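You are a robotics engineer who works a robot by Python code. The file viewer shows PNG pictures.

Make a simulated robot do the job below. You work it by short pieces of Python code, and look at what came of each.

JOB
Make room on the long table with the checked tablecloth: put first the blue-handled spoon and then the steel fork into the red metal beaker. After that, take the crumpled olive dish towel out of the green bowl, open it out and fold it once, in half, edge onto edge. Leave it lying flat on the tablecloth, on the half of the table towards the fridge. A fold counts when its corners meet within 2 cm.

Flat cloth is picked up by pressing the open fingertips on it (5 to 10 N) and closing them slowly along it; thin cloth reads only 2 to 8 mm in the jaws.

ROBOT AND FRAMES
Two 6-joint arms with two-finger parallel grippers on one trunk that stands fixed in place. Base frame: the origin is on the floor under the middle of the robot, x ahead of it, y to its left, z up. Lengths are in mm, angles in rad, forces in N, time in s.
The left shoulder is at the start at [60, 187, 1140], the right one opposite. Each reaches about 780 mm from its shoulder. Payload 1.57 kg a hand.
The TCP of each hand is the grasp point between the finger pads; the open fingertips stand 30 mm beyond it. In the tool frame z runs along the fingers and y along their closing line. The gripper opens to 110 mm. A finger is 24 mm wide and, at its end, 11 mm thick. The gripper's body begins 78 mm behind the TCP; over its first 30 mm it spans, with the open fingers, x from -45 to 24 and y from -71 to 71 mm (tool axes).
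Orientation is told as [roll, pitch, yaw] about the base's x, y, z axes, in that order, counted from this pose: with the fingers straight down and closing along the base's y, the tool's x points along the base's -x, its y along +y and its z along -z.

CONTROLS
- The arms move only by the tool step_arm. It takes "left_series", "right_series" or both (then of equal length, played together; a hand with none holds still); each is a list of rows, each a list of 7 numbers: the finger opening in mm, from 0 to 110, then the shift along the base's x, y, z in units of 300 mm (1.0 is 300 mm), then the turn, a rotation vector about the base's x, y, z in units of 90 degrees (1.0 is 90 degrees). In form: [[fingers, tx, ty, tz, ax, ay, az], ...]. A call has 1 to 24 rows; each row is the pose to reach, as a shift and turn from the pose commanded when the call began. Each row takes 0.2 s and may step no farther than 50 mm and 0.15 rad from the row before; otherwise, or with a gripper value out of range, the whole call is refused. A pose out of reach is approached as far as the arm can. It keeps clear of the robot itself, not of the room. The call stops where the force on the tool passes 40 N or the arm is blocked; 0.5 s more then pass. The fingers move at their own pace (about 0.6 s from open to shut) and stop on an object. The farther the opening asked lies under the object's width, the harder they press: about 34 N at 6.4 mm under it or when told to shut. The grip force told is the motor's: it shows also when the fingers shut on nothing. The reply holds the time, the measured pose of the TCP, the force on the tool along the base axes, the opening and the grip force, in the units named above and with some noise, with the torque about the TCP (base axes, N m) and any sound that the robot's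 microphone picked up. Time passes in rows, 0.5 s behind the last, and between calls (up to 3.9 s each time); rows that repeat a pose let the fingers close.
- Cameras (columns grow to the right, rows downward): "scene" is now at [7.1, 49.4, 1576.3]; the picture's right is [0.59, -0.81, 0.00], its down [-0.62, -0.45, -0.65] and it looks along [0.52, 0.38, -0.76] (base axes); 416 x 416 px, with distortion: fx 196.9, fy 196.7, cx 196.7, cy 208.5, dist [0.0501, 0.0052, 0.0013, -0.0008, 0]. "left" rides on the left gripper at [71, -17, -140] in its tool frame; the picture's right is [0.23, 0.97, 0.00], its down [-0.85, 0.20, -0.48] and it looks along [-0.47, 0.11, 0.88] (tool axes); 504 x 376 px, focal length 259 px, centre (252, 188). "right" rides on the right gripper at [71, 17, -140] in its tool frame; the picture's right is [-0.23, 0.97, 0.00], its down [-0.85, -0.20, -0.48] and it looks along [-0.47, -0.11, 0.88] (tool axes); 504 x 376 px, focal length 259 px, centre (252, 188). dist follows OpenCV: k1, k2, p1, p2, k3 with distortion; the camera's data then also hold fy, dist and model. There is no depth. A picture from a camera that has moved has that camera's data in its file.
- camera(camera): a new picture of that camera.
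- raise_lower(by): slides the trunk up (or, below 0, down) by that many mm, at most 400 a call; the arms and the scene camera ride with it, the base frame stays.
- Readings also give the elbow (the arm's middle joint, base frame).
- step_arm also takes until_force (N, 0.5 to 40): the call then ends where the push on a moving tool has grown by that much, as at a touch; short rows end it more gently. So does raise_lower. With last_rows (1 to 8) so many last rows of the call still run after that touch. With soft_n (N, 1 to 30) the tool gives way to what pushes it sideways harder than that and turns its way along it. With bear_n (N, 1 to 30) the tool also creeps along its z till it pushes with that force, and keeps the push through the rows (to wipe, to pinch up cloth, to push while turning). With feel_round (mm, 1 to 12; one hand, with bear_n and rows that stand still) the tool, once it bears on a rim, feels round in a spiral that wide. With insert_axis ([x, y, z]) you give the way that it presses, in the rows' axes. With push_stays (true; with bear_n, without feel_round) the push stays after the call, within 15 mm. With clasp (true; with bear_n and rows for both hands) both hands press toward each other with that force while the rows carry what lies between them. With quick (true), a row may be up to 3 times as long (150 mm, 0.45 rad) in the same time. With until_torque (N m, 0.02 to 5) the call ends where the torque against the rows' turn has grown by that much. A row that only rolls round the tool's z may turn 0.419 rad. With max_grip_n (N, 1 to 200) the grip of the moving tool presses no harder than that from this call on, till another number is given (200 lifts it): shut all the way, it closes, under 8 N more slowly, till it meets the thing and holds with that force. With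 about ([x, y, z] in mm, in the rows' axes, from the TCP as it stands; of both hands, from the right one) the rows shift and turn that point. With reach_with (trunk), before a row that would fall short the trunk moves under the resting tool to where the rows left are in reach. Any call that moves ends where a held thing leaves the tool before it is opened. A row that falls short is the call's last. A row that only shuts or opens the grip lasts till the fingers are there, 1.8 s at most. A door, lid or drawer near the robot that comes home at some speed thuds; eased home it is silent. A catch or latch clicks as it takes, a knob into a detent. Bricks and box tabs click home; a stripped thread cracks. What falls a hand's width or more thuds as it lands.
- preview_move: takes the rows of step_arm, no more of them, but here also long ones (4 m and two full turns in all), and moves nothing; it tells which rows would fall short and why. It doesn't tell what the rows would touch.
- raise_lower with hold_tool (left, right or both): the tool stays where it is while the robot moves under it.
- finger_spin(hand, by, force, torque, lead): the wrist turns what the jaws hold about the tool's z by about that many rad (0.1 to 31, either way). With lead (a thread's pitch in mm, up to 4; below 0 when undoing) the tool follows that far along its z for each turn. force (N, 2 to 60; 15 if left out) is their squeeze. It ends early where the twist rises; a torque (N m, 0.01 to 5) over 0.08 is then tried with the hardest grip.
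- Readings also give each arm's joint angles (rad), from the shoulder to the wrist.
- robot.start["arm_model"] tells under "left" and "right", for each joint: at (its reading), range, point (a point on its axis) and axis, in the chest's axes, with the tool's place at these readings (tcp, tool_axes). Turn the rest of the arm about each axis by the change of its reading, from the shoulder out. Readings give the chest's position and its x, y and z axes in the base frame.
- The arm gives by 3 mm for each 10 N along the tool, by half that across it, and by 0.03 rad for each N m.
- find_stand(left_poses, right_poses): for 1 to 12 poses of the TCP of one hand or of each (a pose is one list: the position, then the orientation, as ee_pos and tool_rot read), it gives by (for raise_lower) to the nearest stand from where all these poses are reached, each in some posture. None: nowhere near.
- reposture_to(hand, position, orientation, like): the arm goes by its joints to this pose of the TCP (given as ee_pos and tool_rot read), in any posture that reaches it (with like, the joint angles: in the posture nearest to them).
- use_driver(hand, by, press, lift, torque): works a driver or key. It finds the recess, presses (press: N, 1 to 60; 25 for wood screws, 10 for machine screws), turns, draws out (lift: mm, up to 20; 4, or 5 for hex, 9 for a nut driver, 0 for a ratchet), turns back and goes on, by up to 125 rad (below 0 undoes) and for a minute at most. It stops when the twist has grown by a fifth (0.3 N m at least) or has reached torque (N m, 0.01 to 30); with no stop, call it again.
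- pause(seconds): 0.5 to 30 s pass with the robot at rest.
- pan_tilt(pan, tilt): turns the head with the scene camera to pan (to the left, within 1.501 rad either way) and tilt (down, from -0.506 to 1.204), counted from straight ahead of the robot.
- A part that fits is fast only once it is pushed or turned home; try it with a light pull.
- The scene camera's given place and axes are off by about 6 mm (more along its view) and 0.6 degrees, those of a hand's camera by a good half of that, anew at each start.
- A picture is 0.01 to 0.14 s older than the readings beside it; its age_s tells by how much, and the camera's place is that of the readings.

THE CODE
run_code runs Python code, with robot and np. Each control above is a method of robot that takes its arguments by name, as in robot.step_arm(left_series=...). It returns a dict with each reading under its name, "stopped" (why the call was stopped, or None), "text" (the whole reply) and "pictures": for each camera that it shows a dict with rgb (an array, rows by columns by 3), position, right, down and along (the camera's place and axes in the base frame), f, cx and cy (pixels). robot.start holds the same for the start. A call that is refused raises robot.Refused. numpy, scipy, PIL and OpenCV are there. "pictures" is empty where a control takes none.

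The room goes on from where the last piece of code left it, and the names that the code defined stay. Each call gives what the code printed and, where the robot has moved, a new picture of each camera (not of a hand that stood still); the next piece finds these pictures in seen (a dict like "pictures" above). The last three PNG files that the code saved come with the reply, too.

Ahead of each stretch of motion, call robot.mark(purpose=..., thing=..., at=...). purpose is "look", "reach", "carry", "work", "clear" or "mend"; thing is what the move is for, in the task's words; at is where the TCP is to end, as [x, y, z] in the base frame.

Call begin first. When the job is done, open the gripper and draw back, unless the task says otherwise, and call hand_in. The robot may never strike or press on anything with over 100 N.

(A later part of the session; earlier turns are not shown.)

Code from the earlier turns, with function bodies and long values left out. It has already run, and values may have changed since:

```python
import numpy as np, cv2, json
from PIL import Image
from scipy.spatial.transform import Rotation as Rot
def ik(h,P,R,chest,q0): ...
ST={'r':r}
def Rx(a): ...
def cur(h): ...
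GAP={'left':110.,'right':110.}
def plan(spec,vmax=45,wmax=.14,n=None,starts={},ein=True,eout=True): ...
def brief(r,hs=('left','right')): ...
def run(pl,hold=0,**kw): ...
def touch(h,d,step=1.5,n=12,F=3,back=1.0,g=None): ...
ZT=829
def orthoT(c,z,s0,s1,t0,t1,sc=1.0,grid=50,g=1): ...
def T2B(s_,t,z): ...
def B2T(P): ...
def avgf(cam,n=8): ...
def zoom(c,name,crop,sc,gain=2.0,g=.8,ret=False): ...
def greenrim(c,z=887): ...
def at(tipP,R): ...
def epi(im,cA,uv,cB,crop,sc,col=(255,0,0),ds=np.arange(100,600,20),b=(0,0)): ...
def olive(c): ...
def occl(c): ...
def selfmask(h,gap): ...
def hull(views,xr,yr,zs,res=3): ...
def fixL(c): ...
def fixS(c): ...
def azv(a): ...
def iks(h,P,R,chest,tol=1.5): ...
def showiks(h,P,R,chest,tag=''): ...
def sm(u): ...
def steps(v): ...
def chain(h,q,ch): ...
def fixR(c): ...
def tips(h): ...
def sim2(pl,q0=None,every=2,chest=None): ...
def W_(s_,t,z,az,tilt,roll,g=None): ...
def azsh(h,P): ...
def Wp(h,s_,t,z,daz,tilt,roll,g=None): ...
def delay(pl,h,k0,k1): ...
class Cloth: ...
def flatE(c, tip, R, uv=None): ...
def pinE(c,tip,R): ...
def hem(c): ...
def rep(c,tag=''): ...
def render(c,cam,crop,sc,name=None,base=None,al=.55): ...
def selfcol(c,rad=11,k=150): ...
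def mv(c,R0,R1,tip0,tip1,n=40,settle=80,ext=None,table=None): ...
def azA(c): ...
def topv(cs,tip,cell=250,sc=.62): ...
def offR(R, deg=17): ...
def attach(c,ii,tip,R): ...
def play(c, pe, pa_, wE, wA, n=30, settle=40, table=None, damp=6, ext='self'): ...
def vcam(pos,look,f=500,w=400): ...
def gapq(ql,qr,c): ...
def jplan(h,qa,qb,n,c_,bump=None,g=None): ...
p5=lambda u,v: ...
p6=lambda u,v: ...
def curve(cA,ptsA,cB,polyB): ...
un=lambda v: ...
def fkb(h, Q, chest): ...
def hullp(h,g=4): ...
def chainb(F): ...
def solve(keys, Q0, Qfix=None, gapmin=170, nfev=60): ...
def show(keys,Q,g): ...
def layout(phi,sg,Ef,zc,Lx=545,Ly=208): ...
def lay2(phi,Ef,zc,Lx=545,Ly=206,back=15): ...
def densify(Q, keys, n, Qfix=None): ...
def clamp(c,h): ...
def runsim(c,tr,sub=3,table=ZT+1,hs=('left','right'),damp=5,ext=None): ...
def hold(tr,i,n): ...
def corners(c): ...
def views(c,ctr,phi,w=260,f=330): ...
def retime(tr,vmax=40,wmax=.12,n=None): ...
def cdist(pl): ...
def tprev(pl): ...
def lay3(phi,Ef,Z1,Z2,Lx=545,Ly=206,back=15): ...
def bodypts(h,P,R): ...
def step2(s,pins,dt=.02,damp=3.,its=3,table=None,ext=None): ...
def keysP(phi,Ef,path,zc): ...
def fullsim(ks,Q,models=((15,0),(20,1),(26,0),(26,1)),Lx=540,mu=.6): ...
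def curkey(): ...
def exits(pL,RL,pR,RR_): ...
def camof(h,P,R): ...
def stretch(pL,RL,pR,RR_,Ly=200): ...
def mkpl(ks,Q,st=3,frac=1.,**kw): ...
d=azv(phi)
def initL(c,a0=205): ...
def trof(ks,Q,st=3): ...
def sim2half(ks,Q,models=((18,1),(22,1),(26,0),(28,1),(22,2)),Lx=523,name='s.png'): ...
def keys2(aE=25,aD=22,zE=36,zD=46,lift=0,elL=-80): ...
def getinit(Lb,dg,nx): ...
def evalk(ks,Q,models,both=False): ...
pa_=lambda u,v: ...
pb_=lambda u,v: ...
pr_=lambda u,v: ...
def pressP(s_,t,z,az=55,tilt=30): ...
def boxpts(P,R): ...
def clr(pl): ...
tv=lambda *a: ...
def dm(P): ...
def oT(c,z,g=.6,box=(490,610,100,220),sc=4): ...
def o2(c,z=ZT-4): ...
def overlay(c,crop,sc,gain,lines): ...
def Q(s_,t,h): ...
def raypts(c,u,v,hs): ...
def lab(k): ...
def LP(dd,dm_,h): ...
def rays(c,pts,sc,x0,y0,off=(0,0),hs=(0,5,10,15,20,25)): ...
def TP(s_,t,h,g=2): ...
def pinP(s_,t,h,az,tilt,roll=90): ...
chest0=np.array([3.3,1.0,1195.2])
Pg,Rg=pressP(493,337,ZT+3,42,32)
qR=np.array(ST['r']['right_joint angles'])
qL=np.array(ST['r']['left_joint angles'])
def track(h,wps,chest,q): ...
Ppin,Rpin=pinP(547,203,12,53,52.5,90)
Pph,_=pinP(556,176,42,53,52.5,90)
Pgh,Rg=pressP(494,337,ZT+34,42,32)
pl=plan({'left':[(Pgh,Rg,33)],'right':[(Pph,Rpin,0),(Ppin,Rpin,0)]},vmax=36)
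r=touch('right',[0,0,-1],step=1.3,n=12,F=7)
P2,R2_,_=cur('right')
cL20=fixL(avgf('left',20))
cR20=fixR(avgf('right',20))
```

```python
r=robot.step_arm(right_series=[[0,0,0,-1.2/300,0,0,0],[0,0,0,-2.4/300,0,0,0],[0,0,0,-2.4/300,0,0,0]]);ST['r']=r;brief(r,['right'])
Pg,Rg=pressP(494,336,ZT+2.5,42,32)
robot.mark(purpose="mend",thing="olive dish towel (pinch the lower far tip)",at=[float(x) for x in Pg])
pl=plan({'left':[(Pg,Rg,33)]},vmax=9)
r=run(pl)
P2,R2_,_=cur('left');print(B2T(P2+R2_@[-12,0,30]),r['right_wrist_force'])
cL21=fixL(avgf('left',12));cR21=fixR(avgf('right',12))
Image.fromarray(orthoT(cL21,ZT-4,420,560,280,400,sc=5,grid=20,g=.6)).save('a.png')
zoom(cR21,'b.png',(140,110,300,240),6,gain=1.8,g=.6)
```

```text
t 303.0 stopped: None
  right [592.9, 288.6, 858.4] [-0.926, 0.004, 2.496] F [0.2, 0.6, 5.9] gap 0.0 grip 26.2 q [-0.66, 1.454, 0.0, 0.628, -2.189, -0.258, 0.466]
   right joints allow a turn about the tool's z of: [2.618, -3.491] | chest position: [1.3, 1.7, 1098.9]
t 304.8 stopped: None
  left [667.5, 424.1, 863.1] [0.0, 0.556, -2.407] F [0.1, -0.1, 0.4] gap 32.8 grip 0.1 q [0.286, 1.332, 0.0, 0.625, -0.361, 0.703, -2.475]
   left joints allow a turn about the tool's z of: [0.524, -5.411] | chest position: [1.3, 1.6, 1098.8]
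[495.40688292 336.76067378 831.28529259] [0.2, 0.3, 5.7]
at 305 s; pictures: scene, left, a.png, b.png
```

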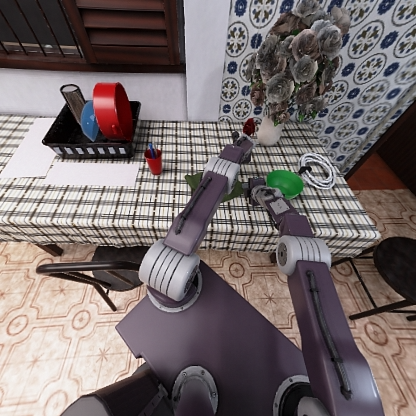

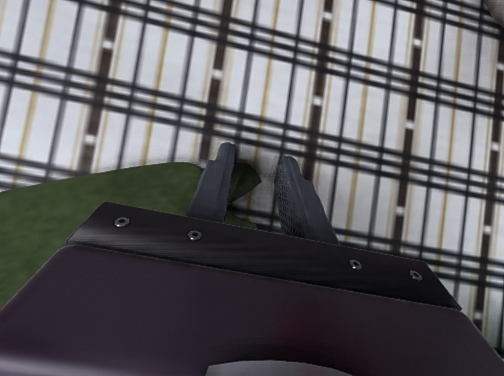

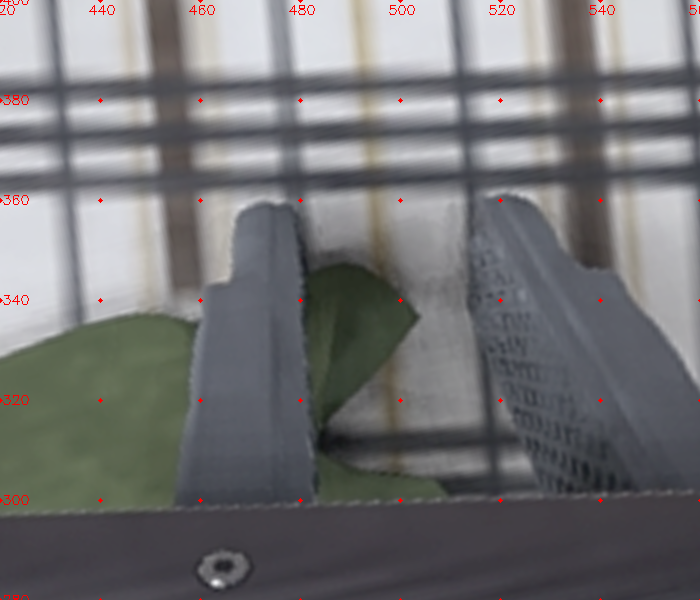

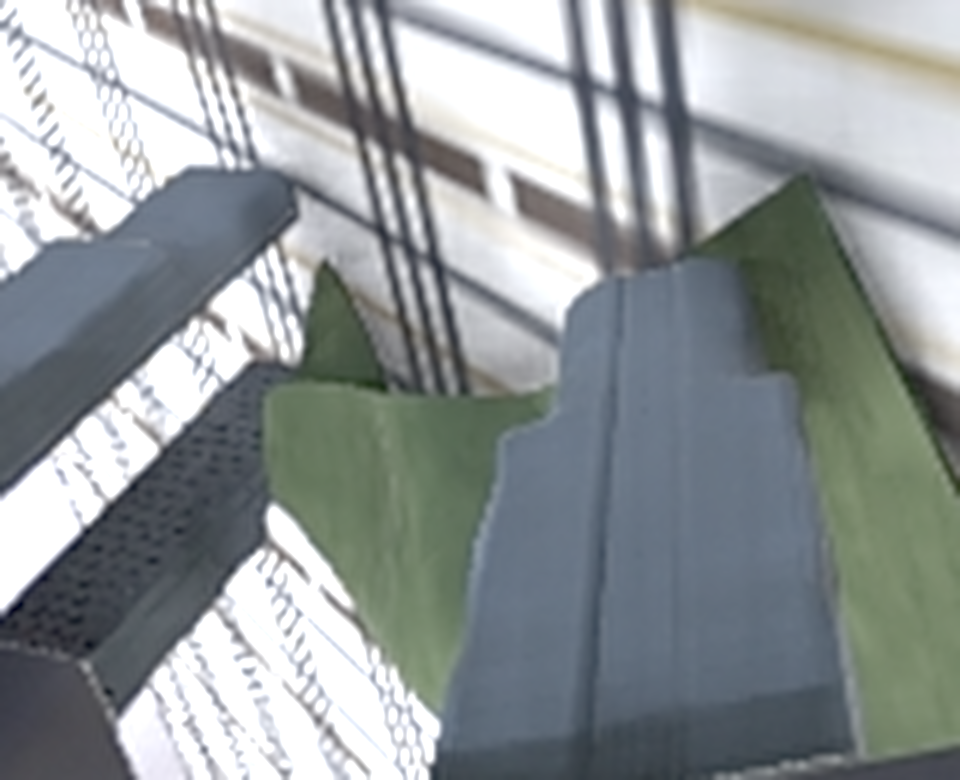

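```python
P1,R1,_=cur('left');cy=R1[:,1]*np.sign(R1[:,1]@d)
rows=[[g,*((-cy*k+np.array([0,0,-0.4]))/300),0,0,0] for g,k in[(27,1.5),(20,3.5),(13,5.5),(6,7),(0,8),(0,8)]]
r=robot.step_arm(left_series=[list(map(float,x)) for x in rows]);ST['r']=r;GAP['left']=0;brief(r)
cL22=fixL(avgf('left',12));cR22=fixR(avgf('right',12))
Image.fromarray(orthoT(cL22,ZT-4,420,560,280,400,sc=5,grid=20,g=.6)).save('a.png')
zoom(cR22,'b.png',(140,110,300,240),6,gain=1.8,g=.6)
```

```text
t 306.4 stopped: None
  left [660.2, 430.0, 863.0] [0.001, 0.561, -2.41] F [0.0, 0.4, 0.9] gap 1.7 grip 33.7 q [0.298, 1.293, 0.0, 0.71, -0.375, 0.653, -2.466]
  right [592.9, 288.5, 858.4] [-0.926, 0.004, 2.496] F [-0.7, 0.8, 5.7] gap 0.0 grip 26.3 q [-0.66, 1.454, 0.0, 0.627, -2.19, -0.258, 0.469]
   left joints allow a turn about the tool's z of: [0.524, -5.411] | chest position: [1.2, 1.6, 1098.9]
at 306 s; pictures: scene, left, a.png, b.png
```

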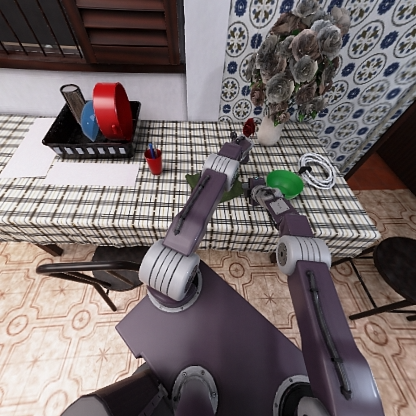

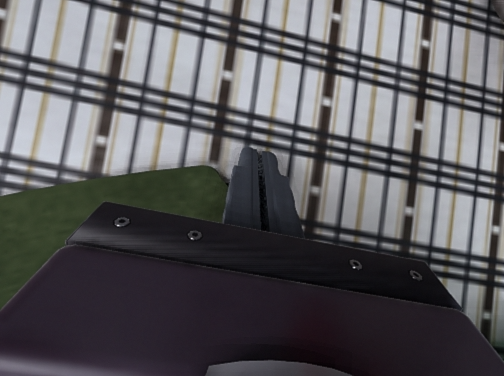

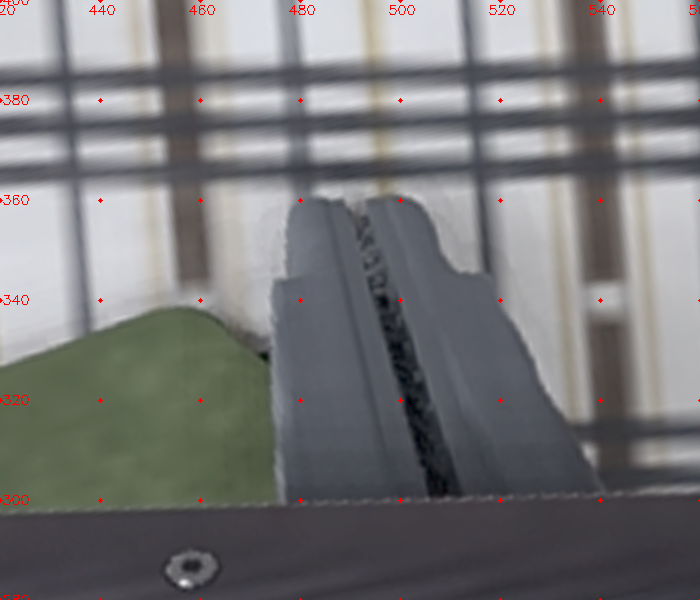

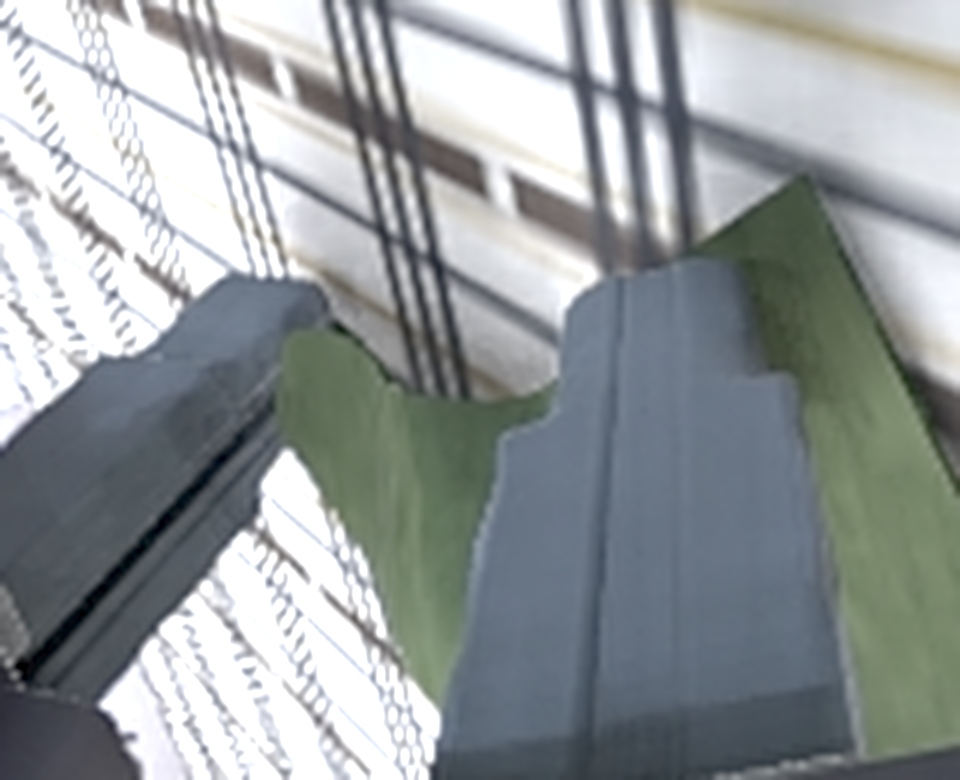

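```python
Pq,Rq=pressP(476,370,ZT+13,46,42);Pm,Rm=pressP(484,345,ZT+10,43,35)
robot.mark(purpose="mend",thing="olive dish towel (pull the pleat out of the lower edge)",at=[float(x) for x in Pq])
pl=plan({'left':[(Pm,Rm,0),(Pq,Rq,0)]},vmax=5)
print(len(pl['left'][0]),tprev(pl))
r=run(pl,until_force=3)
P2,R2_,_=cur('left');print(B2T(P2+R2_@[-12,0,30]),r['right_wrist_force'])
cL23=fixL(avgf('left',12));cR23=fixR(avgf('right',12));cS23=fixS(avgf('scene',12))
Image.fromarray(orthoT(cL23,ZT-4,380,560,280,420,sc=5,grid=20,g=.6)).save('a.png')
zoom(cR23,'b.png',(140,110,300,240),6,gain=1.8,g=.6)
Image.fromarray(orthoT(cS23,ZT,200,640,20,420,sc=2,grid=40,g=.7)).save('c.png')
```

```text
10 every row is in reach
t 308.8 stopped: None
  left [676.4, 456.9, 871.4] [0.001, 0.734, -2.341] F [-0.3, -0.7, 0.3] gap 1.7 grip 33.7 q [0.291, 1.325, 0.0, 0.712, -0.688, 0.541, -2.135]
   left joints allow a turn about the tool's z of: [0.873, -5.061] | chest position: [1.3, 1.6, 1098.8]
[475.14671935 370.18588621 841.08684218] [0.8, 0.7, 5.6]
at 309 s; pictures: scene, left, a.png, b.png, c.png
```

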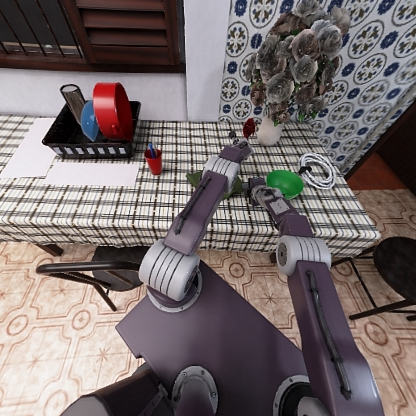

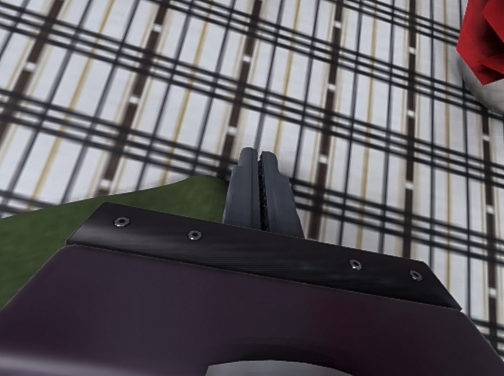

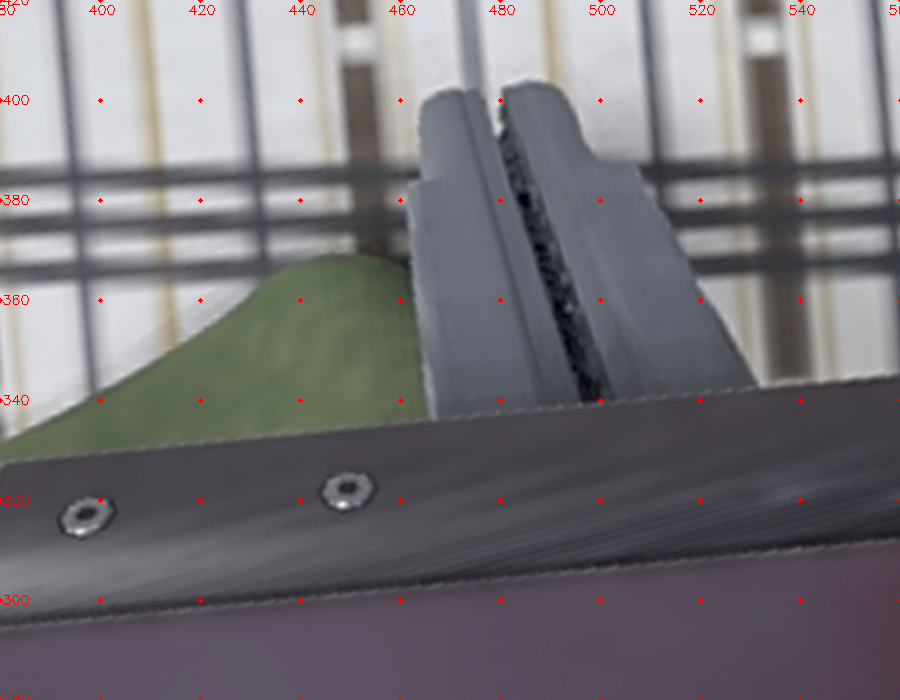

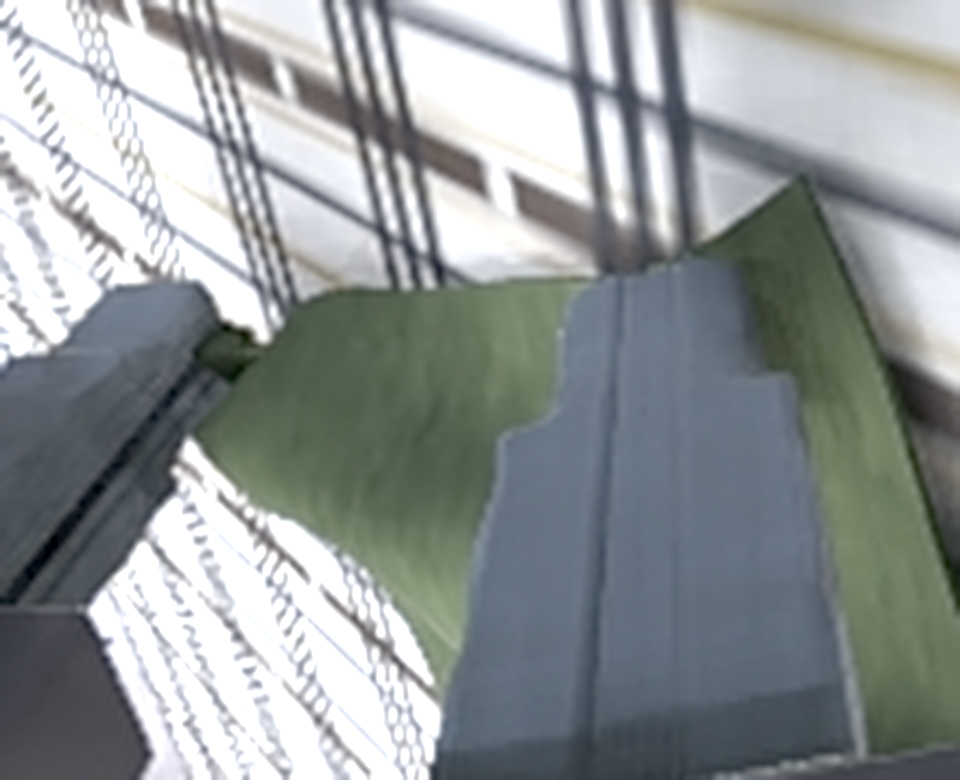

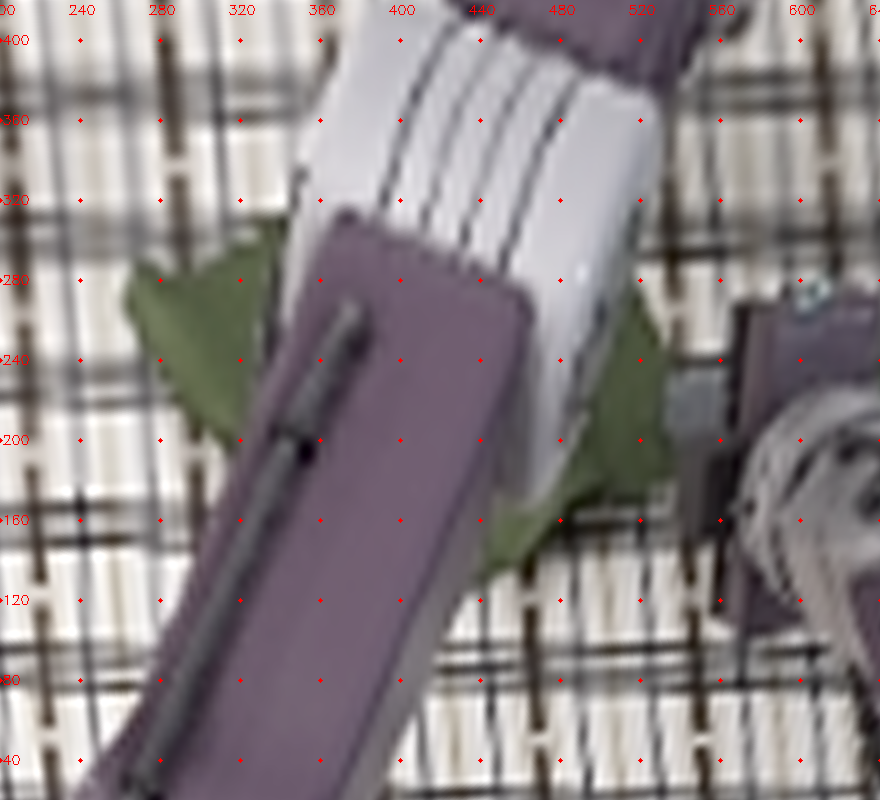

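```python
u=tv(np.cos(np.radians(147)),np.sin(np.radians(147)),0)
r=touch('left',u,step=1.75,n=8,F=1.8,g=0)
P2,R2_,_=cur('left');print(B2T(P2+R2_@[-12,0,30]),r['right_wrist_force'])
r=robot.pause(seconds=0.6);print(r['left_wrist_force'],r['right_wrist_force'])
cL24=fixL(avgf('left',12));cR24=fixR(avgf('right',30));cS24=fixS(avgf('scene',12))
Image.fromarray(orthoT(cL24,ZT-4,380,560,280,420,sc=5,grid=20,g=.6)).save('a.png')
zoom(cR24,'b.png',(150,130,250,210),10,gain=2.2,g=.6)
Image.fromarray(orthoT(cS24,ZT,200,640,20,420,sc=2,grid=40,g=.7)).save('c.png')
```

```text
t 311.1 stopped: stopped in row 8 (left hand): the force on the tool changed by as much as was asked; the commanded pose now lies on the row's line, as far along as the tool got
  left [675.9, 469.2, 871.0] [0.003, 0.734, -2.339] F [-0.1, -1.6, 0.4] gap 2.1 grip 33.6 q [0.316, 1.339, 0.0, 0.684, -0.656, 0.538, -2.183]
   left joints allow a turn about the tool's z of: [0.698, -5.236] | chest position: [1.7, 1.9, 1098.8] | stopped in row 8 (left hand): the force on the tool changed by as much as was asked; the commanded pose now lies on the row's line, as far along as the tool got
[465.45264882 377.72845187 840.68693128] [-0.3, 1.0, 1.9]
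[-1.6, -0.3, 0.4] [0.2, 1.2, 2.1]
at 312 s; pictures: scene, left, a.png, b.png, c.png
```

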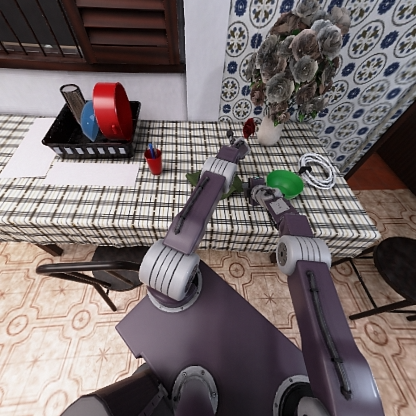

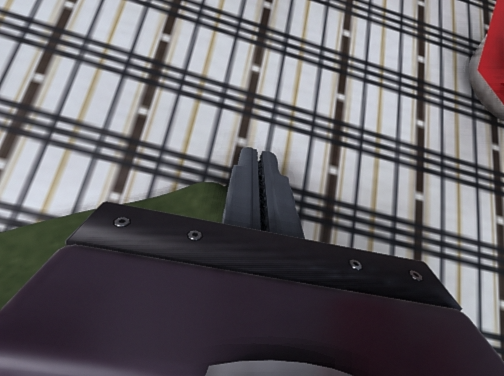

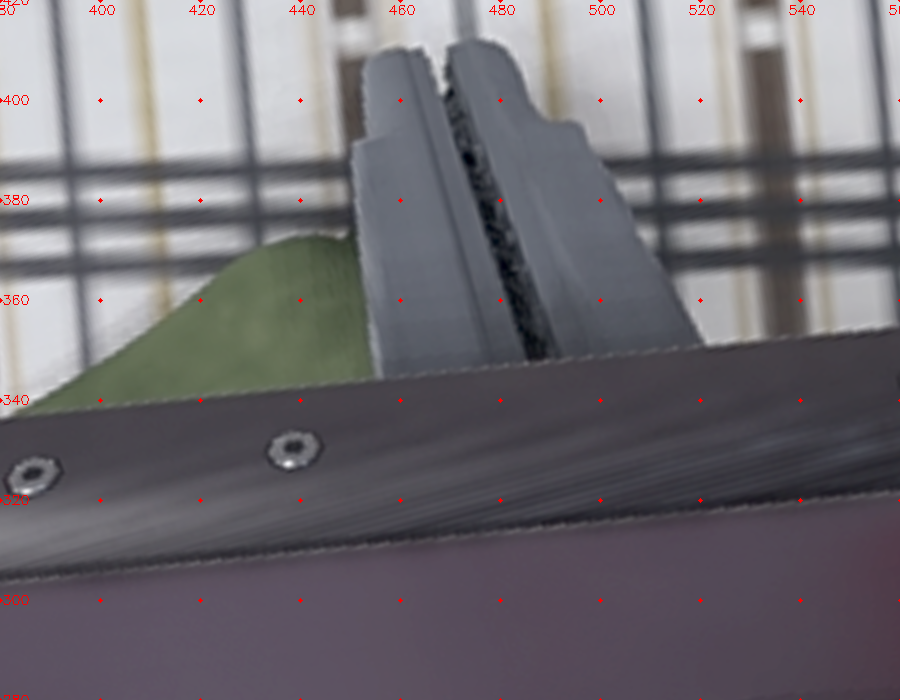

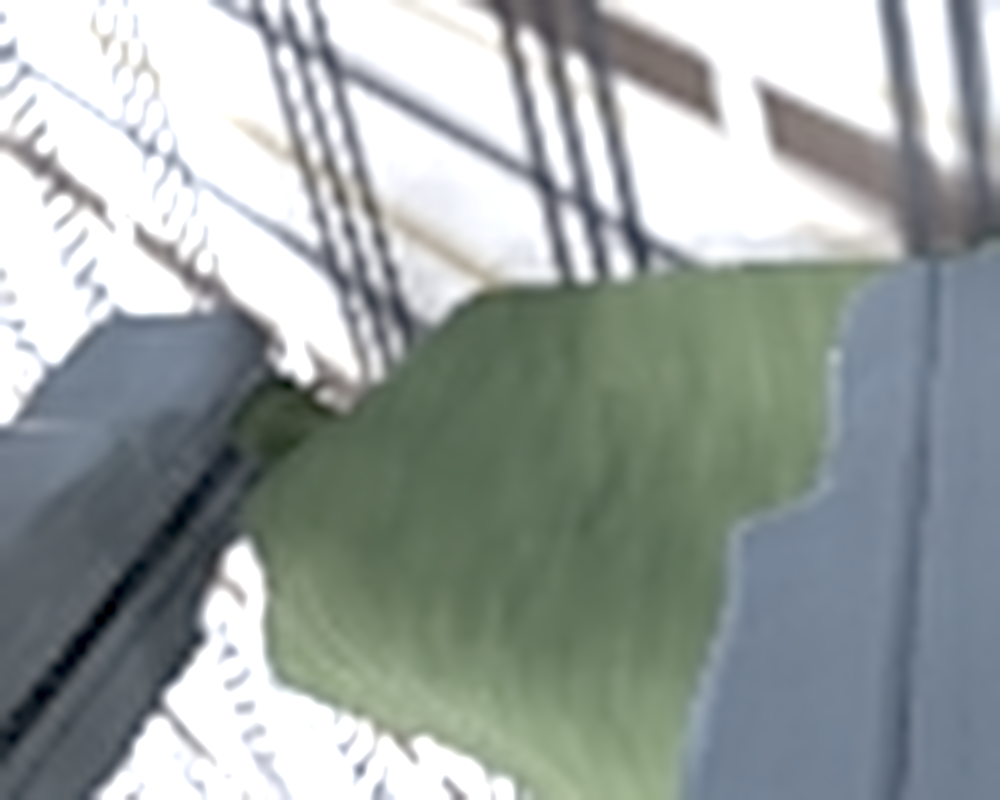

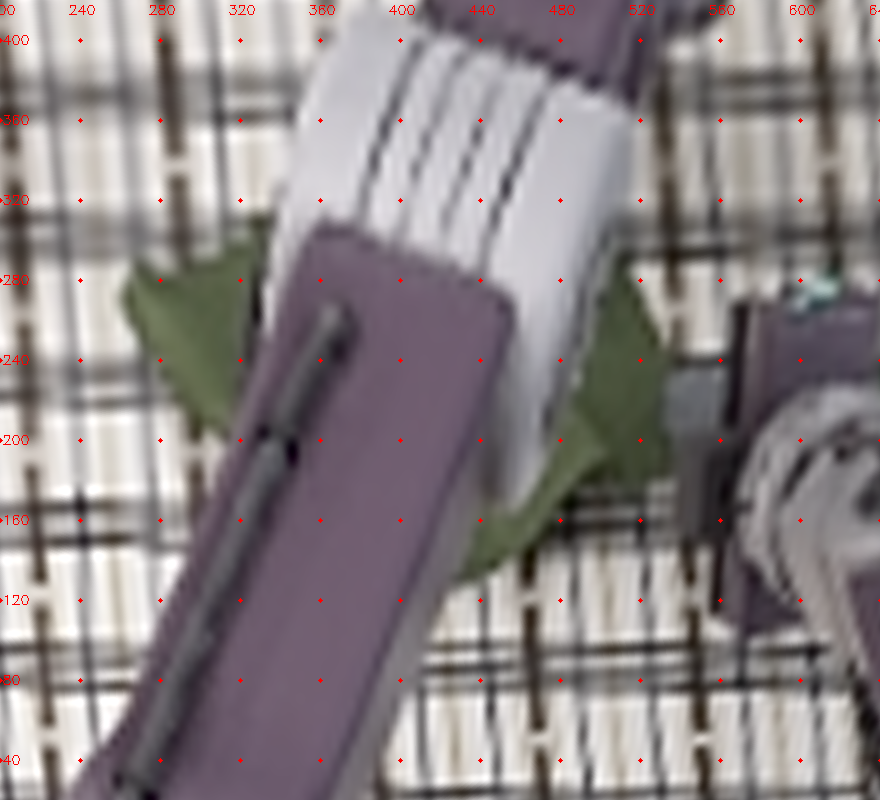

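```python
Pb,Rb_=pressP(474,362,ZT+20,46,38)
robot.mark(purpose="mend",thing="olive dish towel (set the lower far tip down)",at=[float(x) for x in Pb])
pl=plan({'left':[(Pb,Rb_,0)]},vmax=7)
r=run(pl)
cy=Rb_[:,1]*np.sign(Rb_[:,1]@d)
Pc=Pb+14*cy+np.array([0,0,6.]);Pd,Rd=pressP(470,305,ZT+85,46,35)
pl2=plan({'left':[(Pc,Rb_,50),(Pc+np.array([0,0,30.]),Rb_,64),(Pd,Rd,70)]},vmax=22,starts={'left':(Pb,Rb_,22)})
print(clr(pl2))
robot.mark(purpose="clear",thing="olive dish towel",at=[float(x) for x in Pd])
Pp,Rp,Gp=pl2['left']
rows=[[22,0,0,0,0,0,0]]
for P,R,g in zip(Pp[1:],Rp[1:],Gp[1:]):
    rows.append([max(g,44),*((P-Pb)/300),*(Rot.from_matrix(R@Rb_.T).as_rotvec()/(np.pi/2))])
rows=[list(map(float,x)) for x in rows]
print(robot.preview_move(left_series=rows)['text'])
```

```text
t 312.9 stopped: None
  left [671.0, 454.5, 881.7] [-0.002, 0.663, -2.339] F [-0.7, 0.3, 0.2] gap 2.1 grip 33.8 q [0.302, 1.312, 0.0, 0.654, -0.525, 0.641, -2.297]
   left joints allow a turn about the tool's z of: [0.698, -5.236] | chest position: [1.8, 2.0, 1098.8]
[66, 65, 66, 72, 79, 79, 72, 62, 57]
every row is in reach
at 313 s; pictures: scene, left
```

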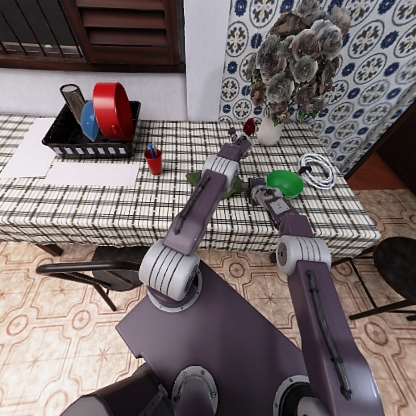

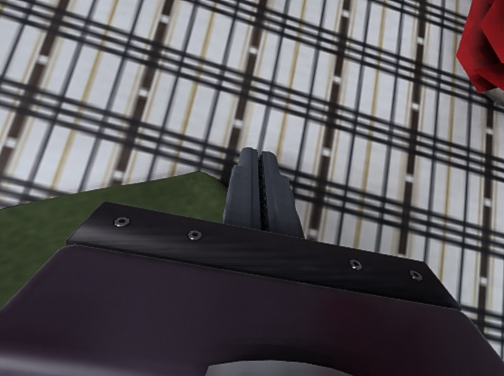

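```python
cR25=fixR(avgf('right',20))
r=robot.step_arm(left_series=rows);ST['r']=r;GAP['left']=70;brief(r)
cL26=fixL(avgf('left',30));cR26=fixR(avgf('right',30));cS26=fixS(avgf('scene',12))
Image.fromarray(orthoT(cL26,ZT-4,360,560,260,420,sc=5,grid=20,g=.6)).save('a.png')
Image.fromarray(np.vstack([zoom(c,'',(150,130,250,200),9,gain=2.2,g=.6,ret=True) for c in (cR25,cR26)])).save('b.png')
Image.fromarray(orthoT(cS26,ZT,200,640,20,420,sc=2,grid=40,g=.7)).save('c.png')
```

```text
t 315.8 stopped: None
  left [626.9, 420.9, 947.1] [-0.004, 0.612, -2.341] F [0.0, -1.0, 0.1] gap 69.7 grip 0.0 q [0.272, 0.939, 0.0, 1.145, -0.559, 0.586, -2.217]
  right [591.6, 289.3, 860.0] [-0.927, 0.003, 2.496] F [0.9, 1.0, 1.8] gap 0.0 grip 26.6 q [-0.66, 1.452, 0.0, 0.632, -2.18, -0.257, 0.459]
   left joints allow a turn about the tool's z of: [0.698, -5.236] | chest position: [1.6, 1.9, 1098.8]
at 316 s; pictures: scene, left, a.png, b.png, c.png
```

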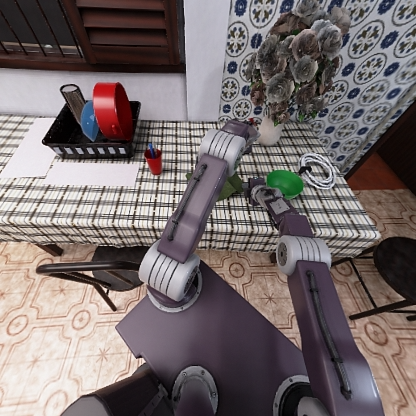

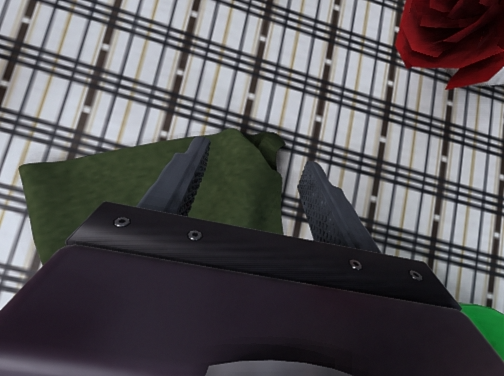

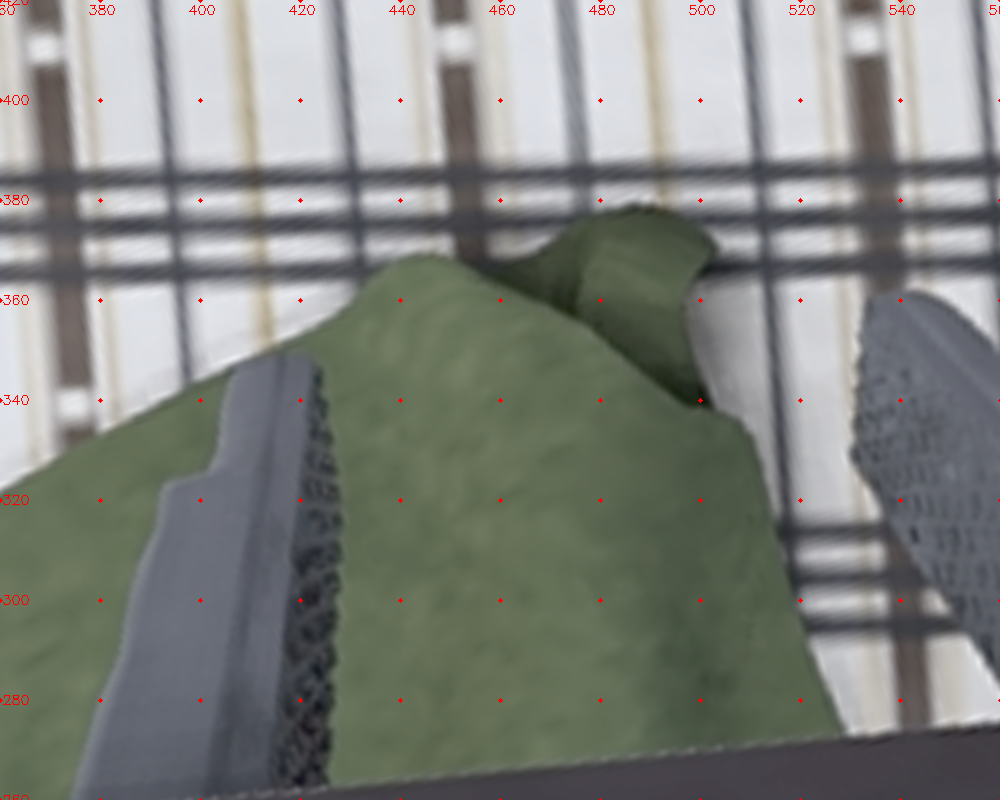

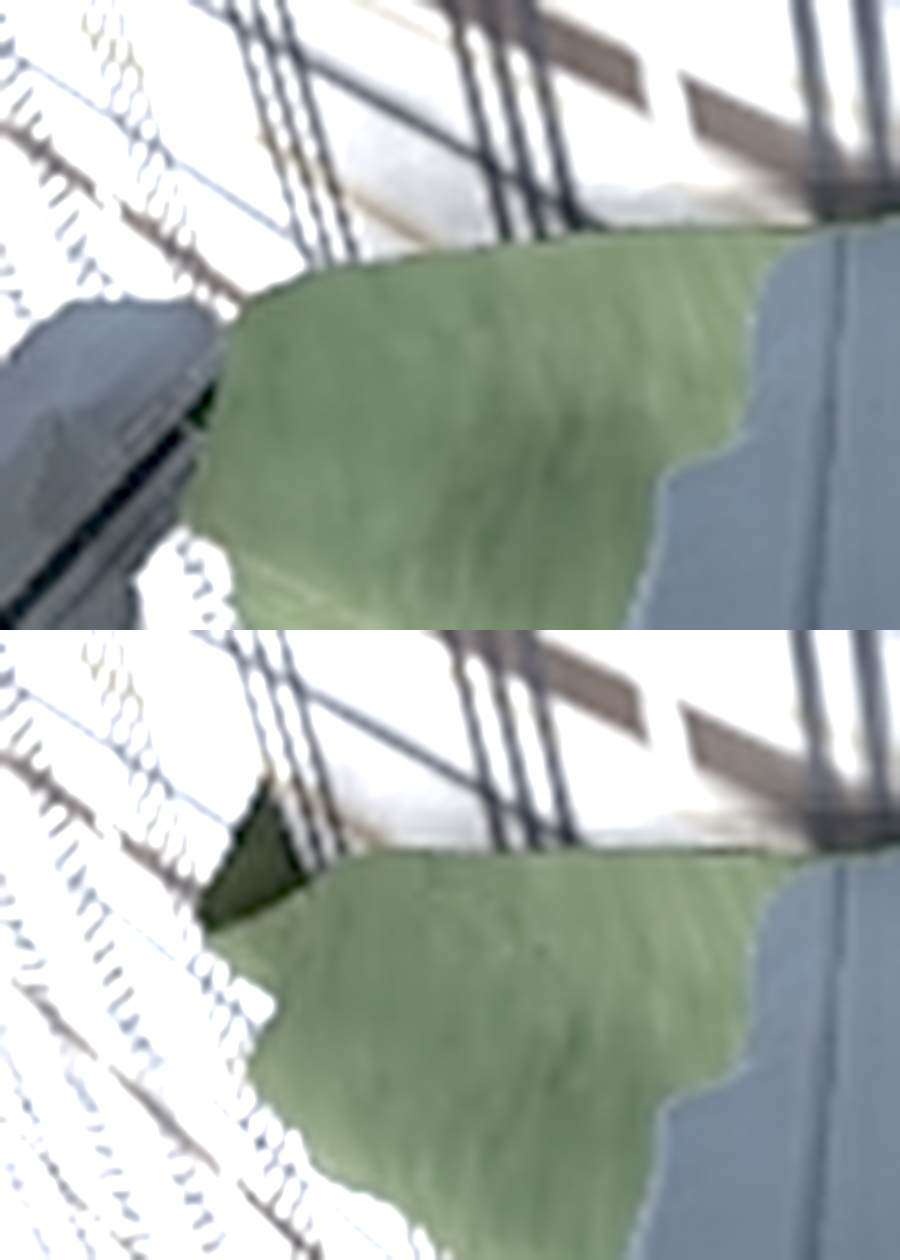

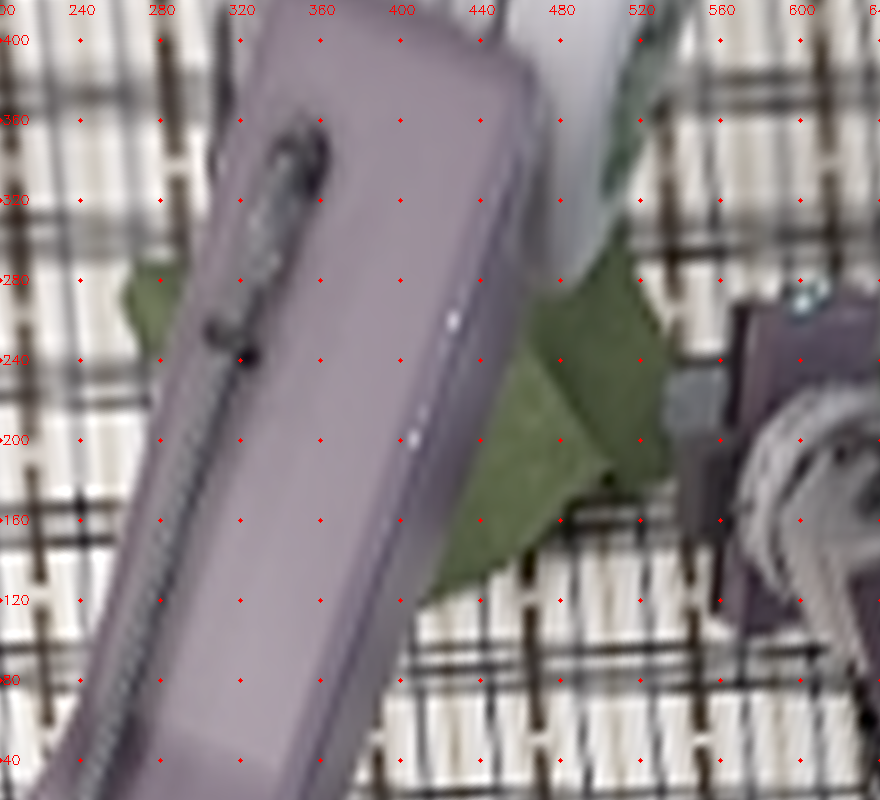

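```python
Pn,Rn=pressP(300,175,ZT+120,62,25)
robot.mark(purpose="mend",thing="olive dish towel (draw the fold end back)",at=[float(x) for x in pressP(290,215,ZT+3,62,25)[0]])
pl=plan({'left':[(Pn,Rn,56)]},vmax=38)
print(len(pl['left'][0]),tprev(pl),clr(pl))
print(B2T(camof('left',Pn,Rn)['position']))
_=sim2(pl,every=3)
```

```text
9 every row is in reach [58, 57, 55, 53, 61, 80, 104, 122, 131]
[ 282.95576401  171.78461291 1138.14963952]
0 L [470. 315. 923.] [ 0.28  0.95  1.14 -0.55  0.59 -2.22] 0 | R [546. 210. 843.] [-0.66  1.45  0.63 -2.18 -0.26  0.46] 0 | sep 152 gap 181
3 L [411. 272. 933.] [ 0.35  0.75  1.45 -0.57  0.53 -2.16] 0 | R [546. 210. 843.] [-0.66  1.45  0.63 -2.18 -0.26  0.46] 0 | sep 174 gap 200
6 L [326. 208. 949.] [ 0.49  0.52  1.76 -0.49  0.5  -2.21] 0 | R [546. 210. 843.] [-0.66  1.45  0.63 -2.18 -0.26  0.46] 0 | sep 244 gap 261
8 L [296. 185. 954.] [ 0.56  0.45  1.84 -0.45  0.51 -2.26] 0 | R [546. 210. 843.] [-0.66  1.45  0.63 -2.18 -0.26  0.46] 0 | sep 275 gap 286
at 316 s; pictures: scene
```

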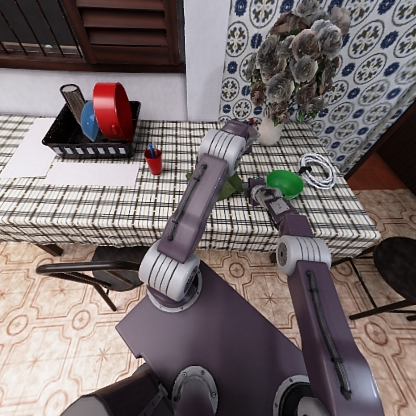

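```python
r=run(pl)
cL27=fixL(avgf('left',30));cR27=fixR(avgf('right',20));cS27=fixS(avgf('scene',24))
zoom(cL27,'a.png',(0,0,504,260),2.4,gain=1.6,g=.7)
Image.fromarray(np.hstack([orthoT(c,ZT-2,200,620,20,420,sc=2,grid=40,g=.6) for c in (cL27,cS27)])).save('b.png')
zoom(cR27,'c.png',(140,110,360,260),4.5,gain=2,g=.6)
```

```text
t 318.0 stopped: None
  left [421.7, 472.9, 980.8] [-0.003, 0.432, -2.059] F [-0.3, -0.4, 0.4] gap 56.4 grip 0.1 q [0.555, 0.454, 0.0, 1.829, -0.442, 0.52, -2.265]
   left joints allow a turn about the tool's z of: [0.698, -5.236] | chest position: [1.0, 2.0, 1098.8]
at 318 s; pictures: scene, left, a.png, b.png, c.png
```

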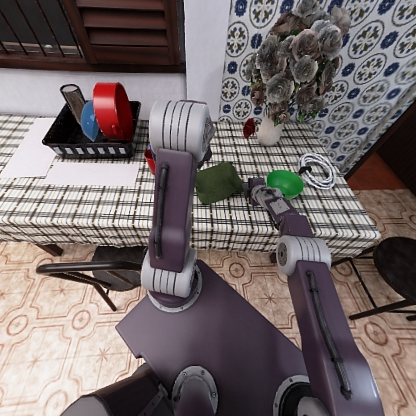

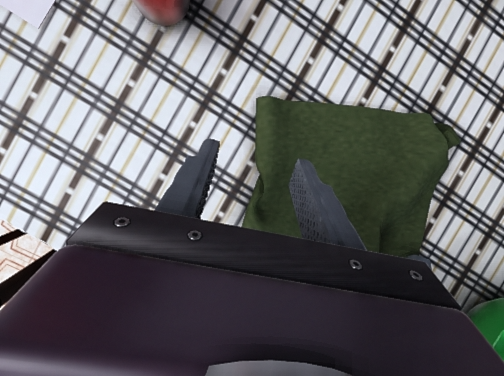

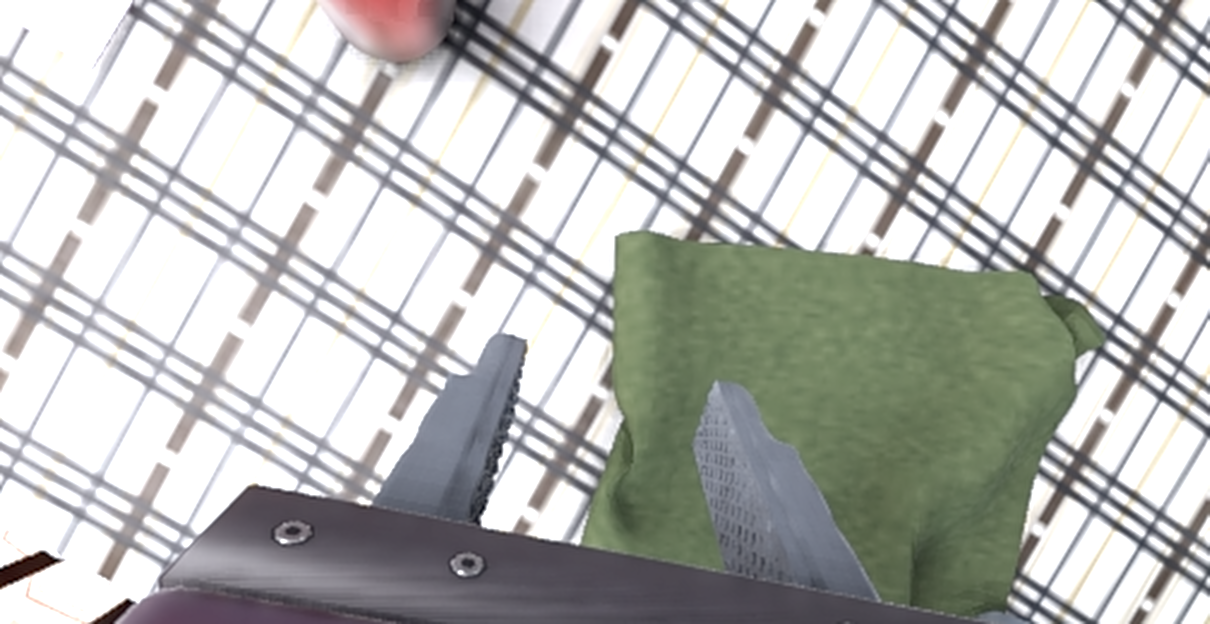

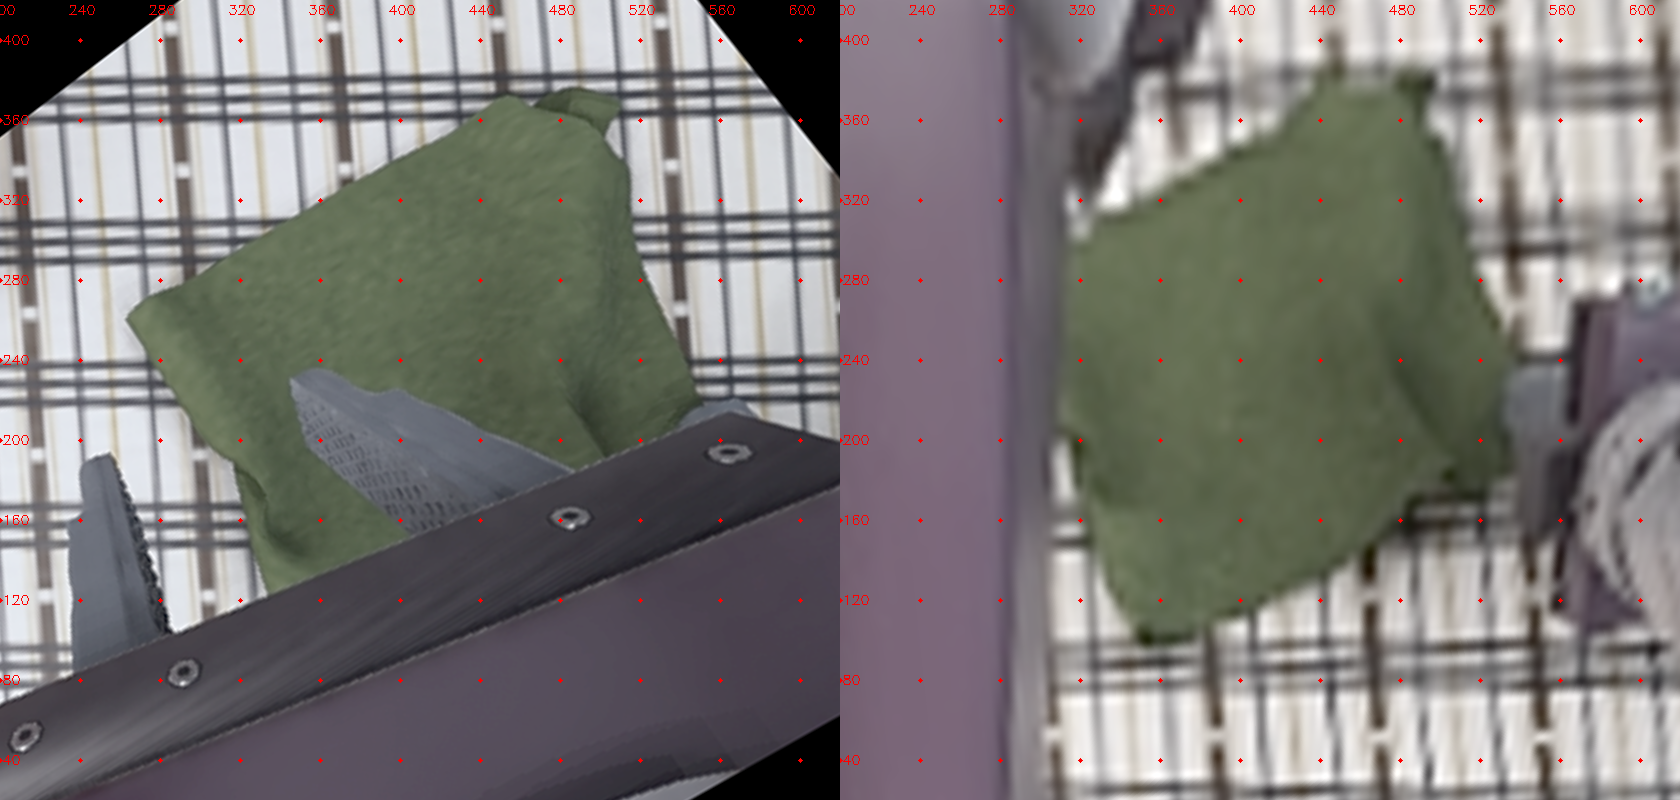

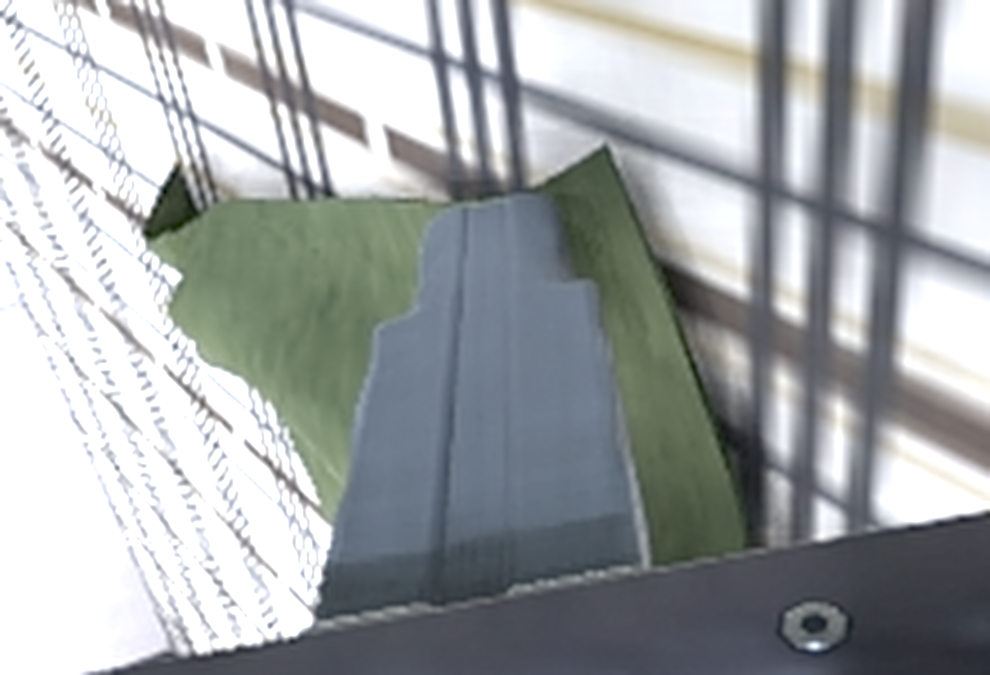

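```python
zoom(cL27,'a.png',(220,85,340,235),6.5,gain=3.0,g=.8)
Image.fromarray(np.hstack([orthoT(c,ZT+10,240,400,70,300,sc=4,grid=20,g=.55) for c in (cL27,cS27)])).save('b.png')
print(B2T(cL27['position']),B2T(cS27['position']))
```

```text
[ 284.1955  173.1579 1139.7   ] [ 346.944  -419.5139 1530.1   ]
at 318 s; pictures: a.png, b.png
```

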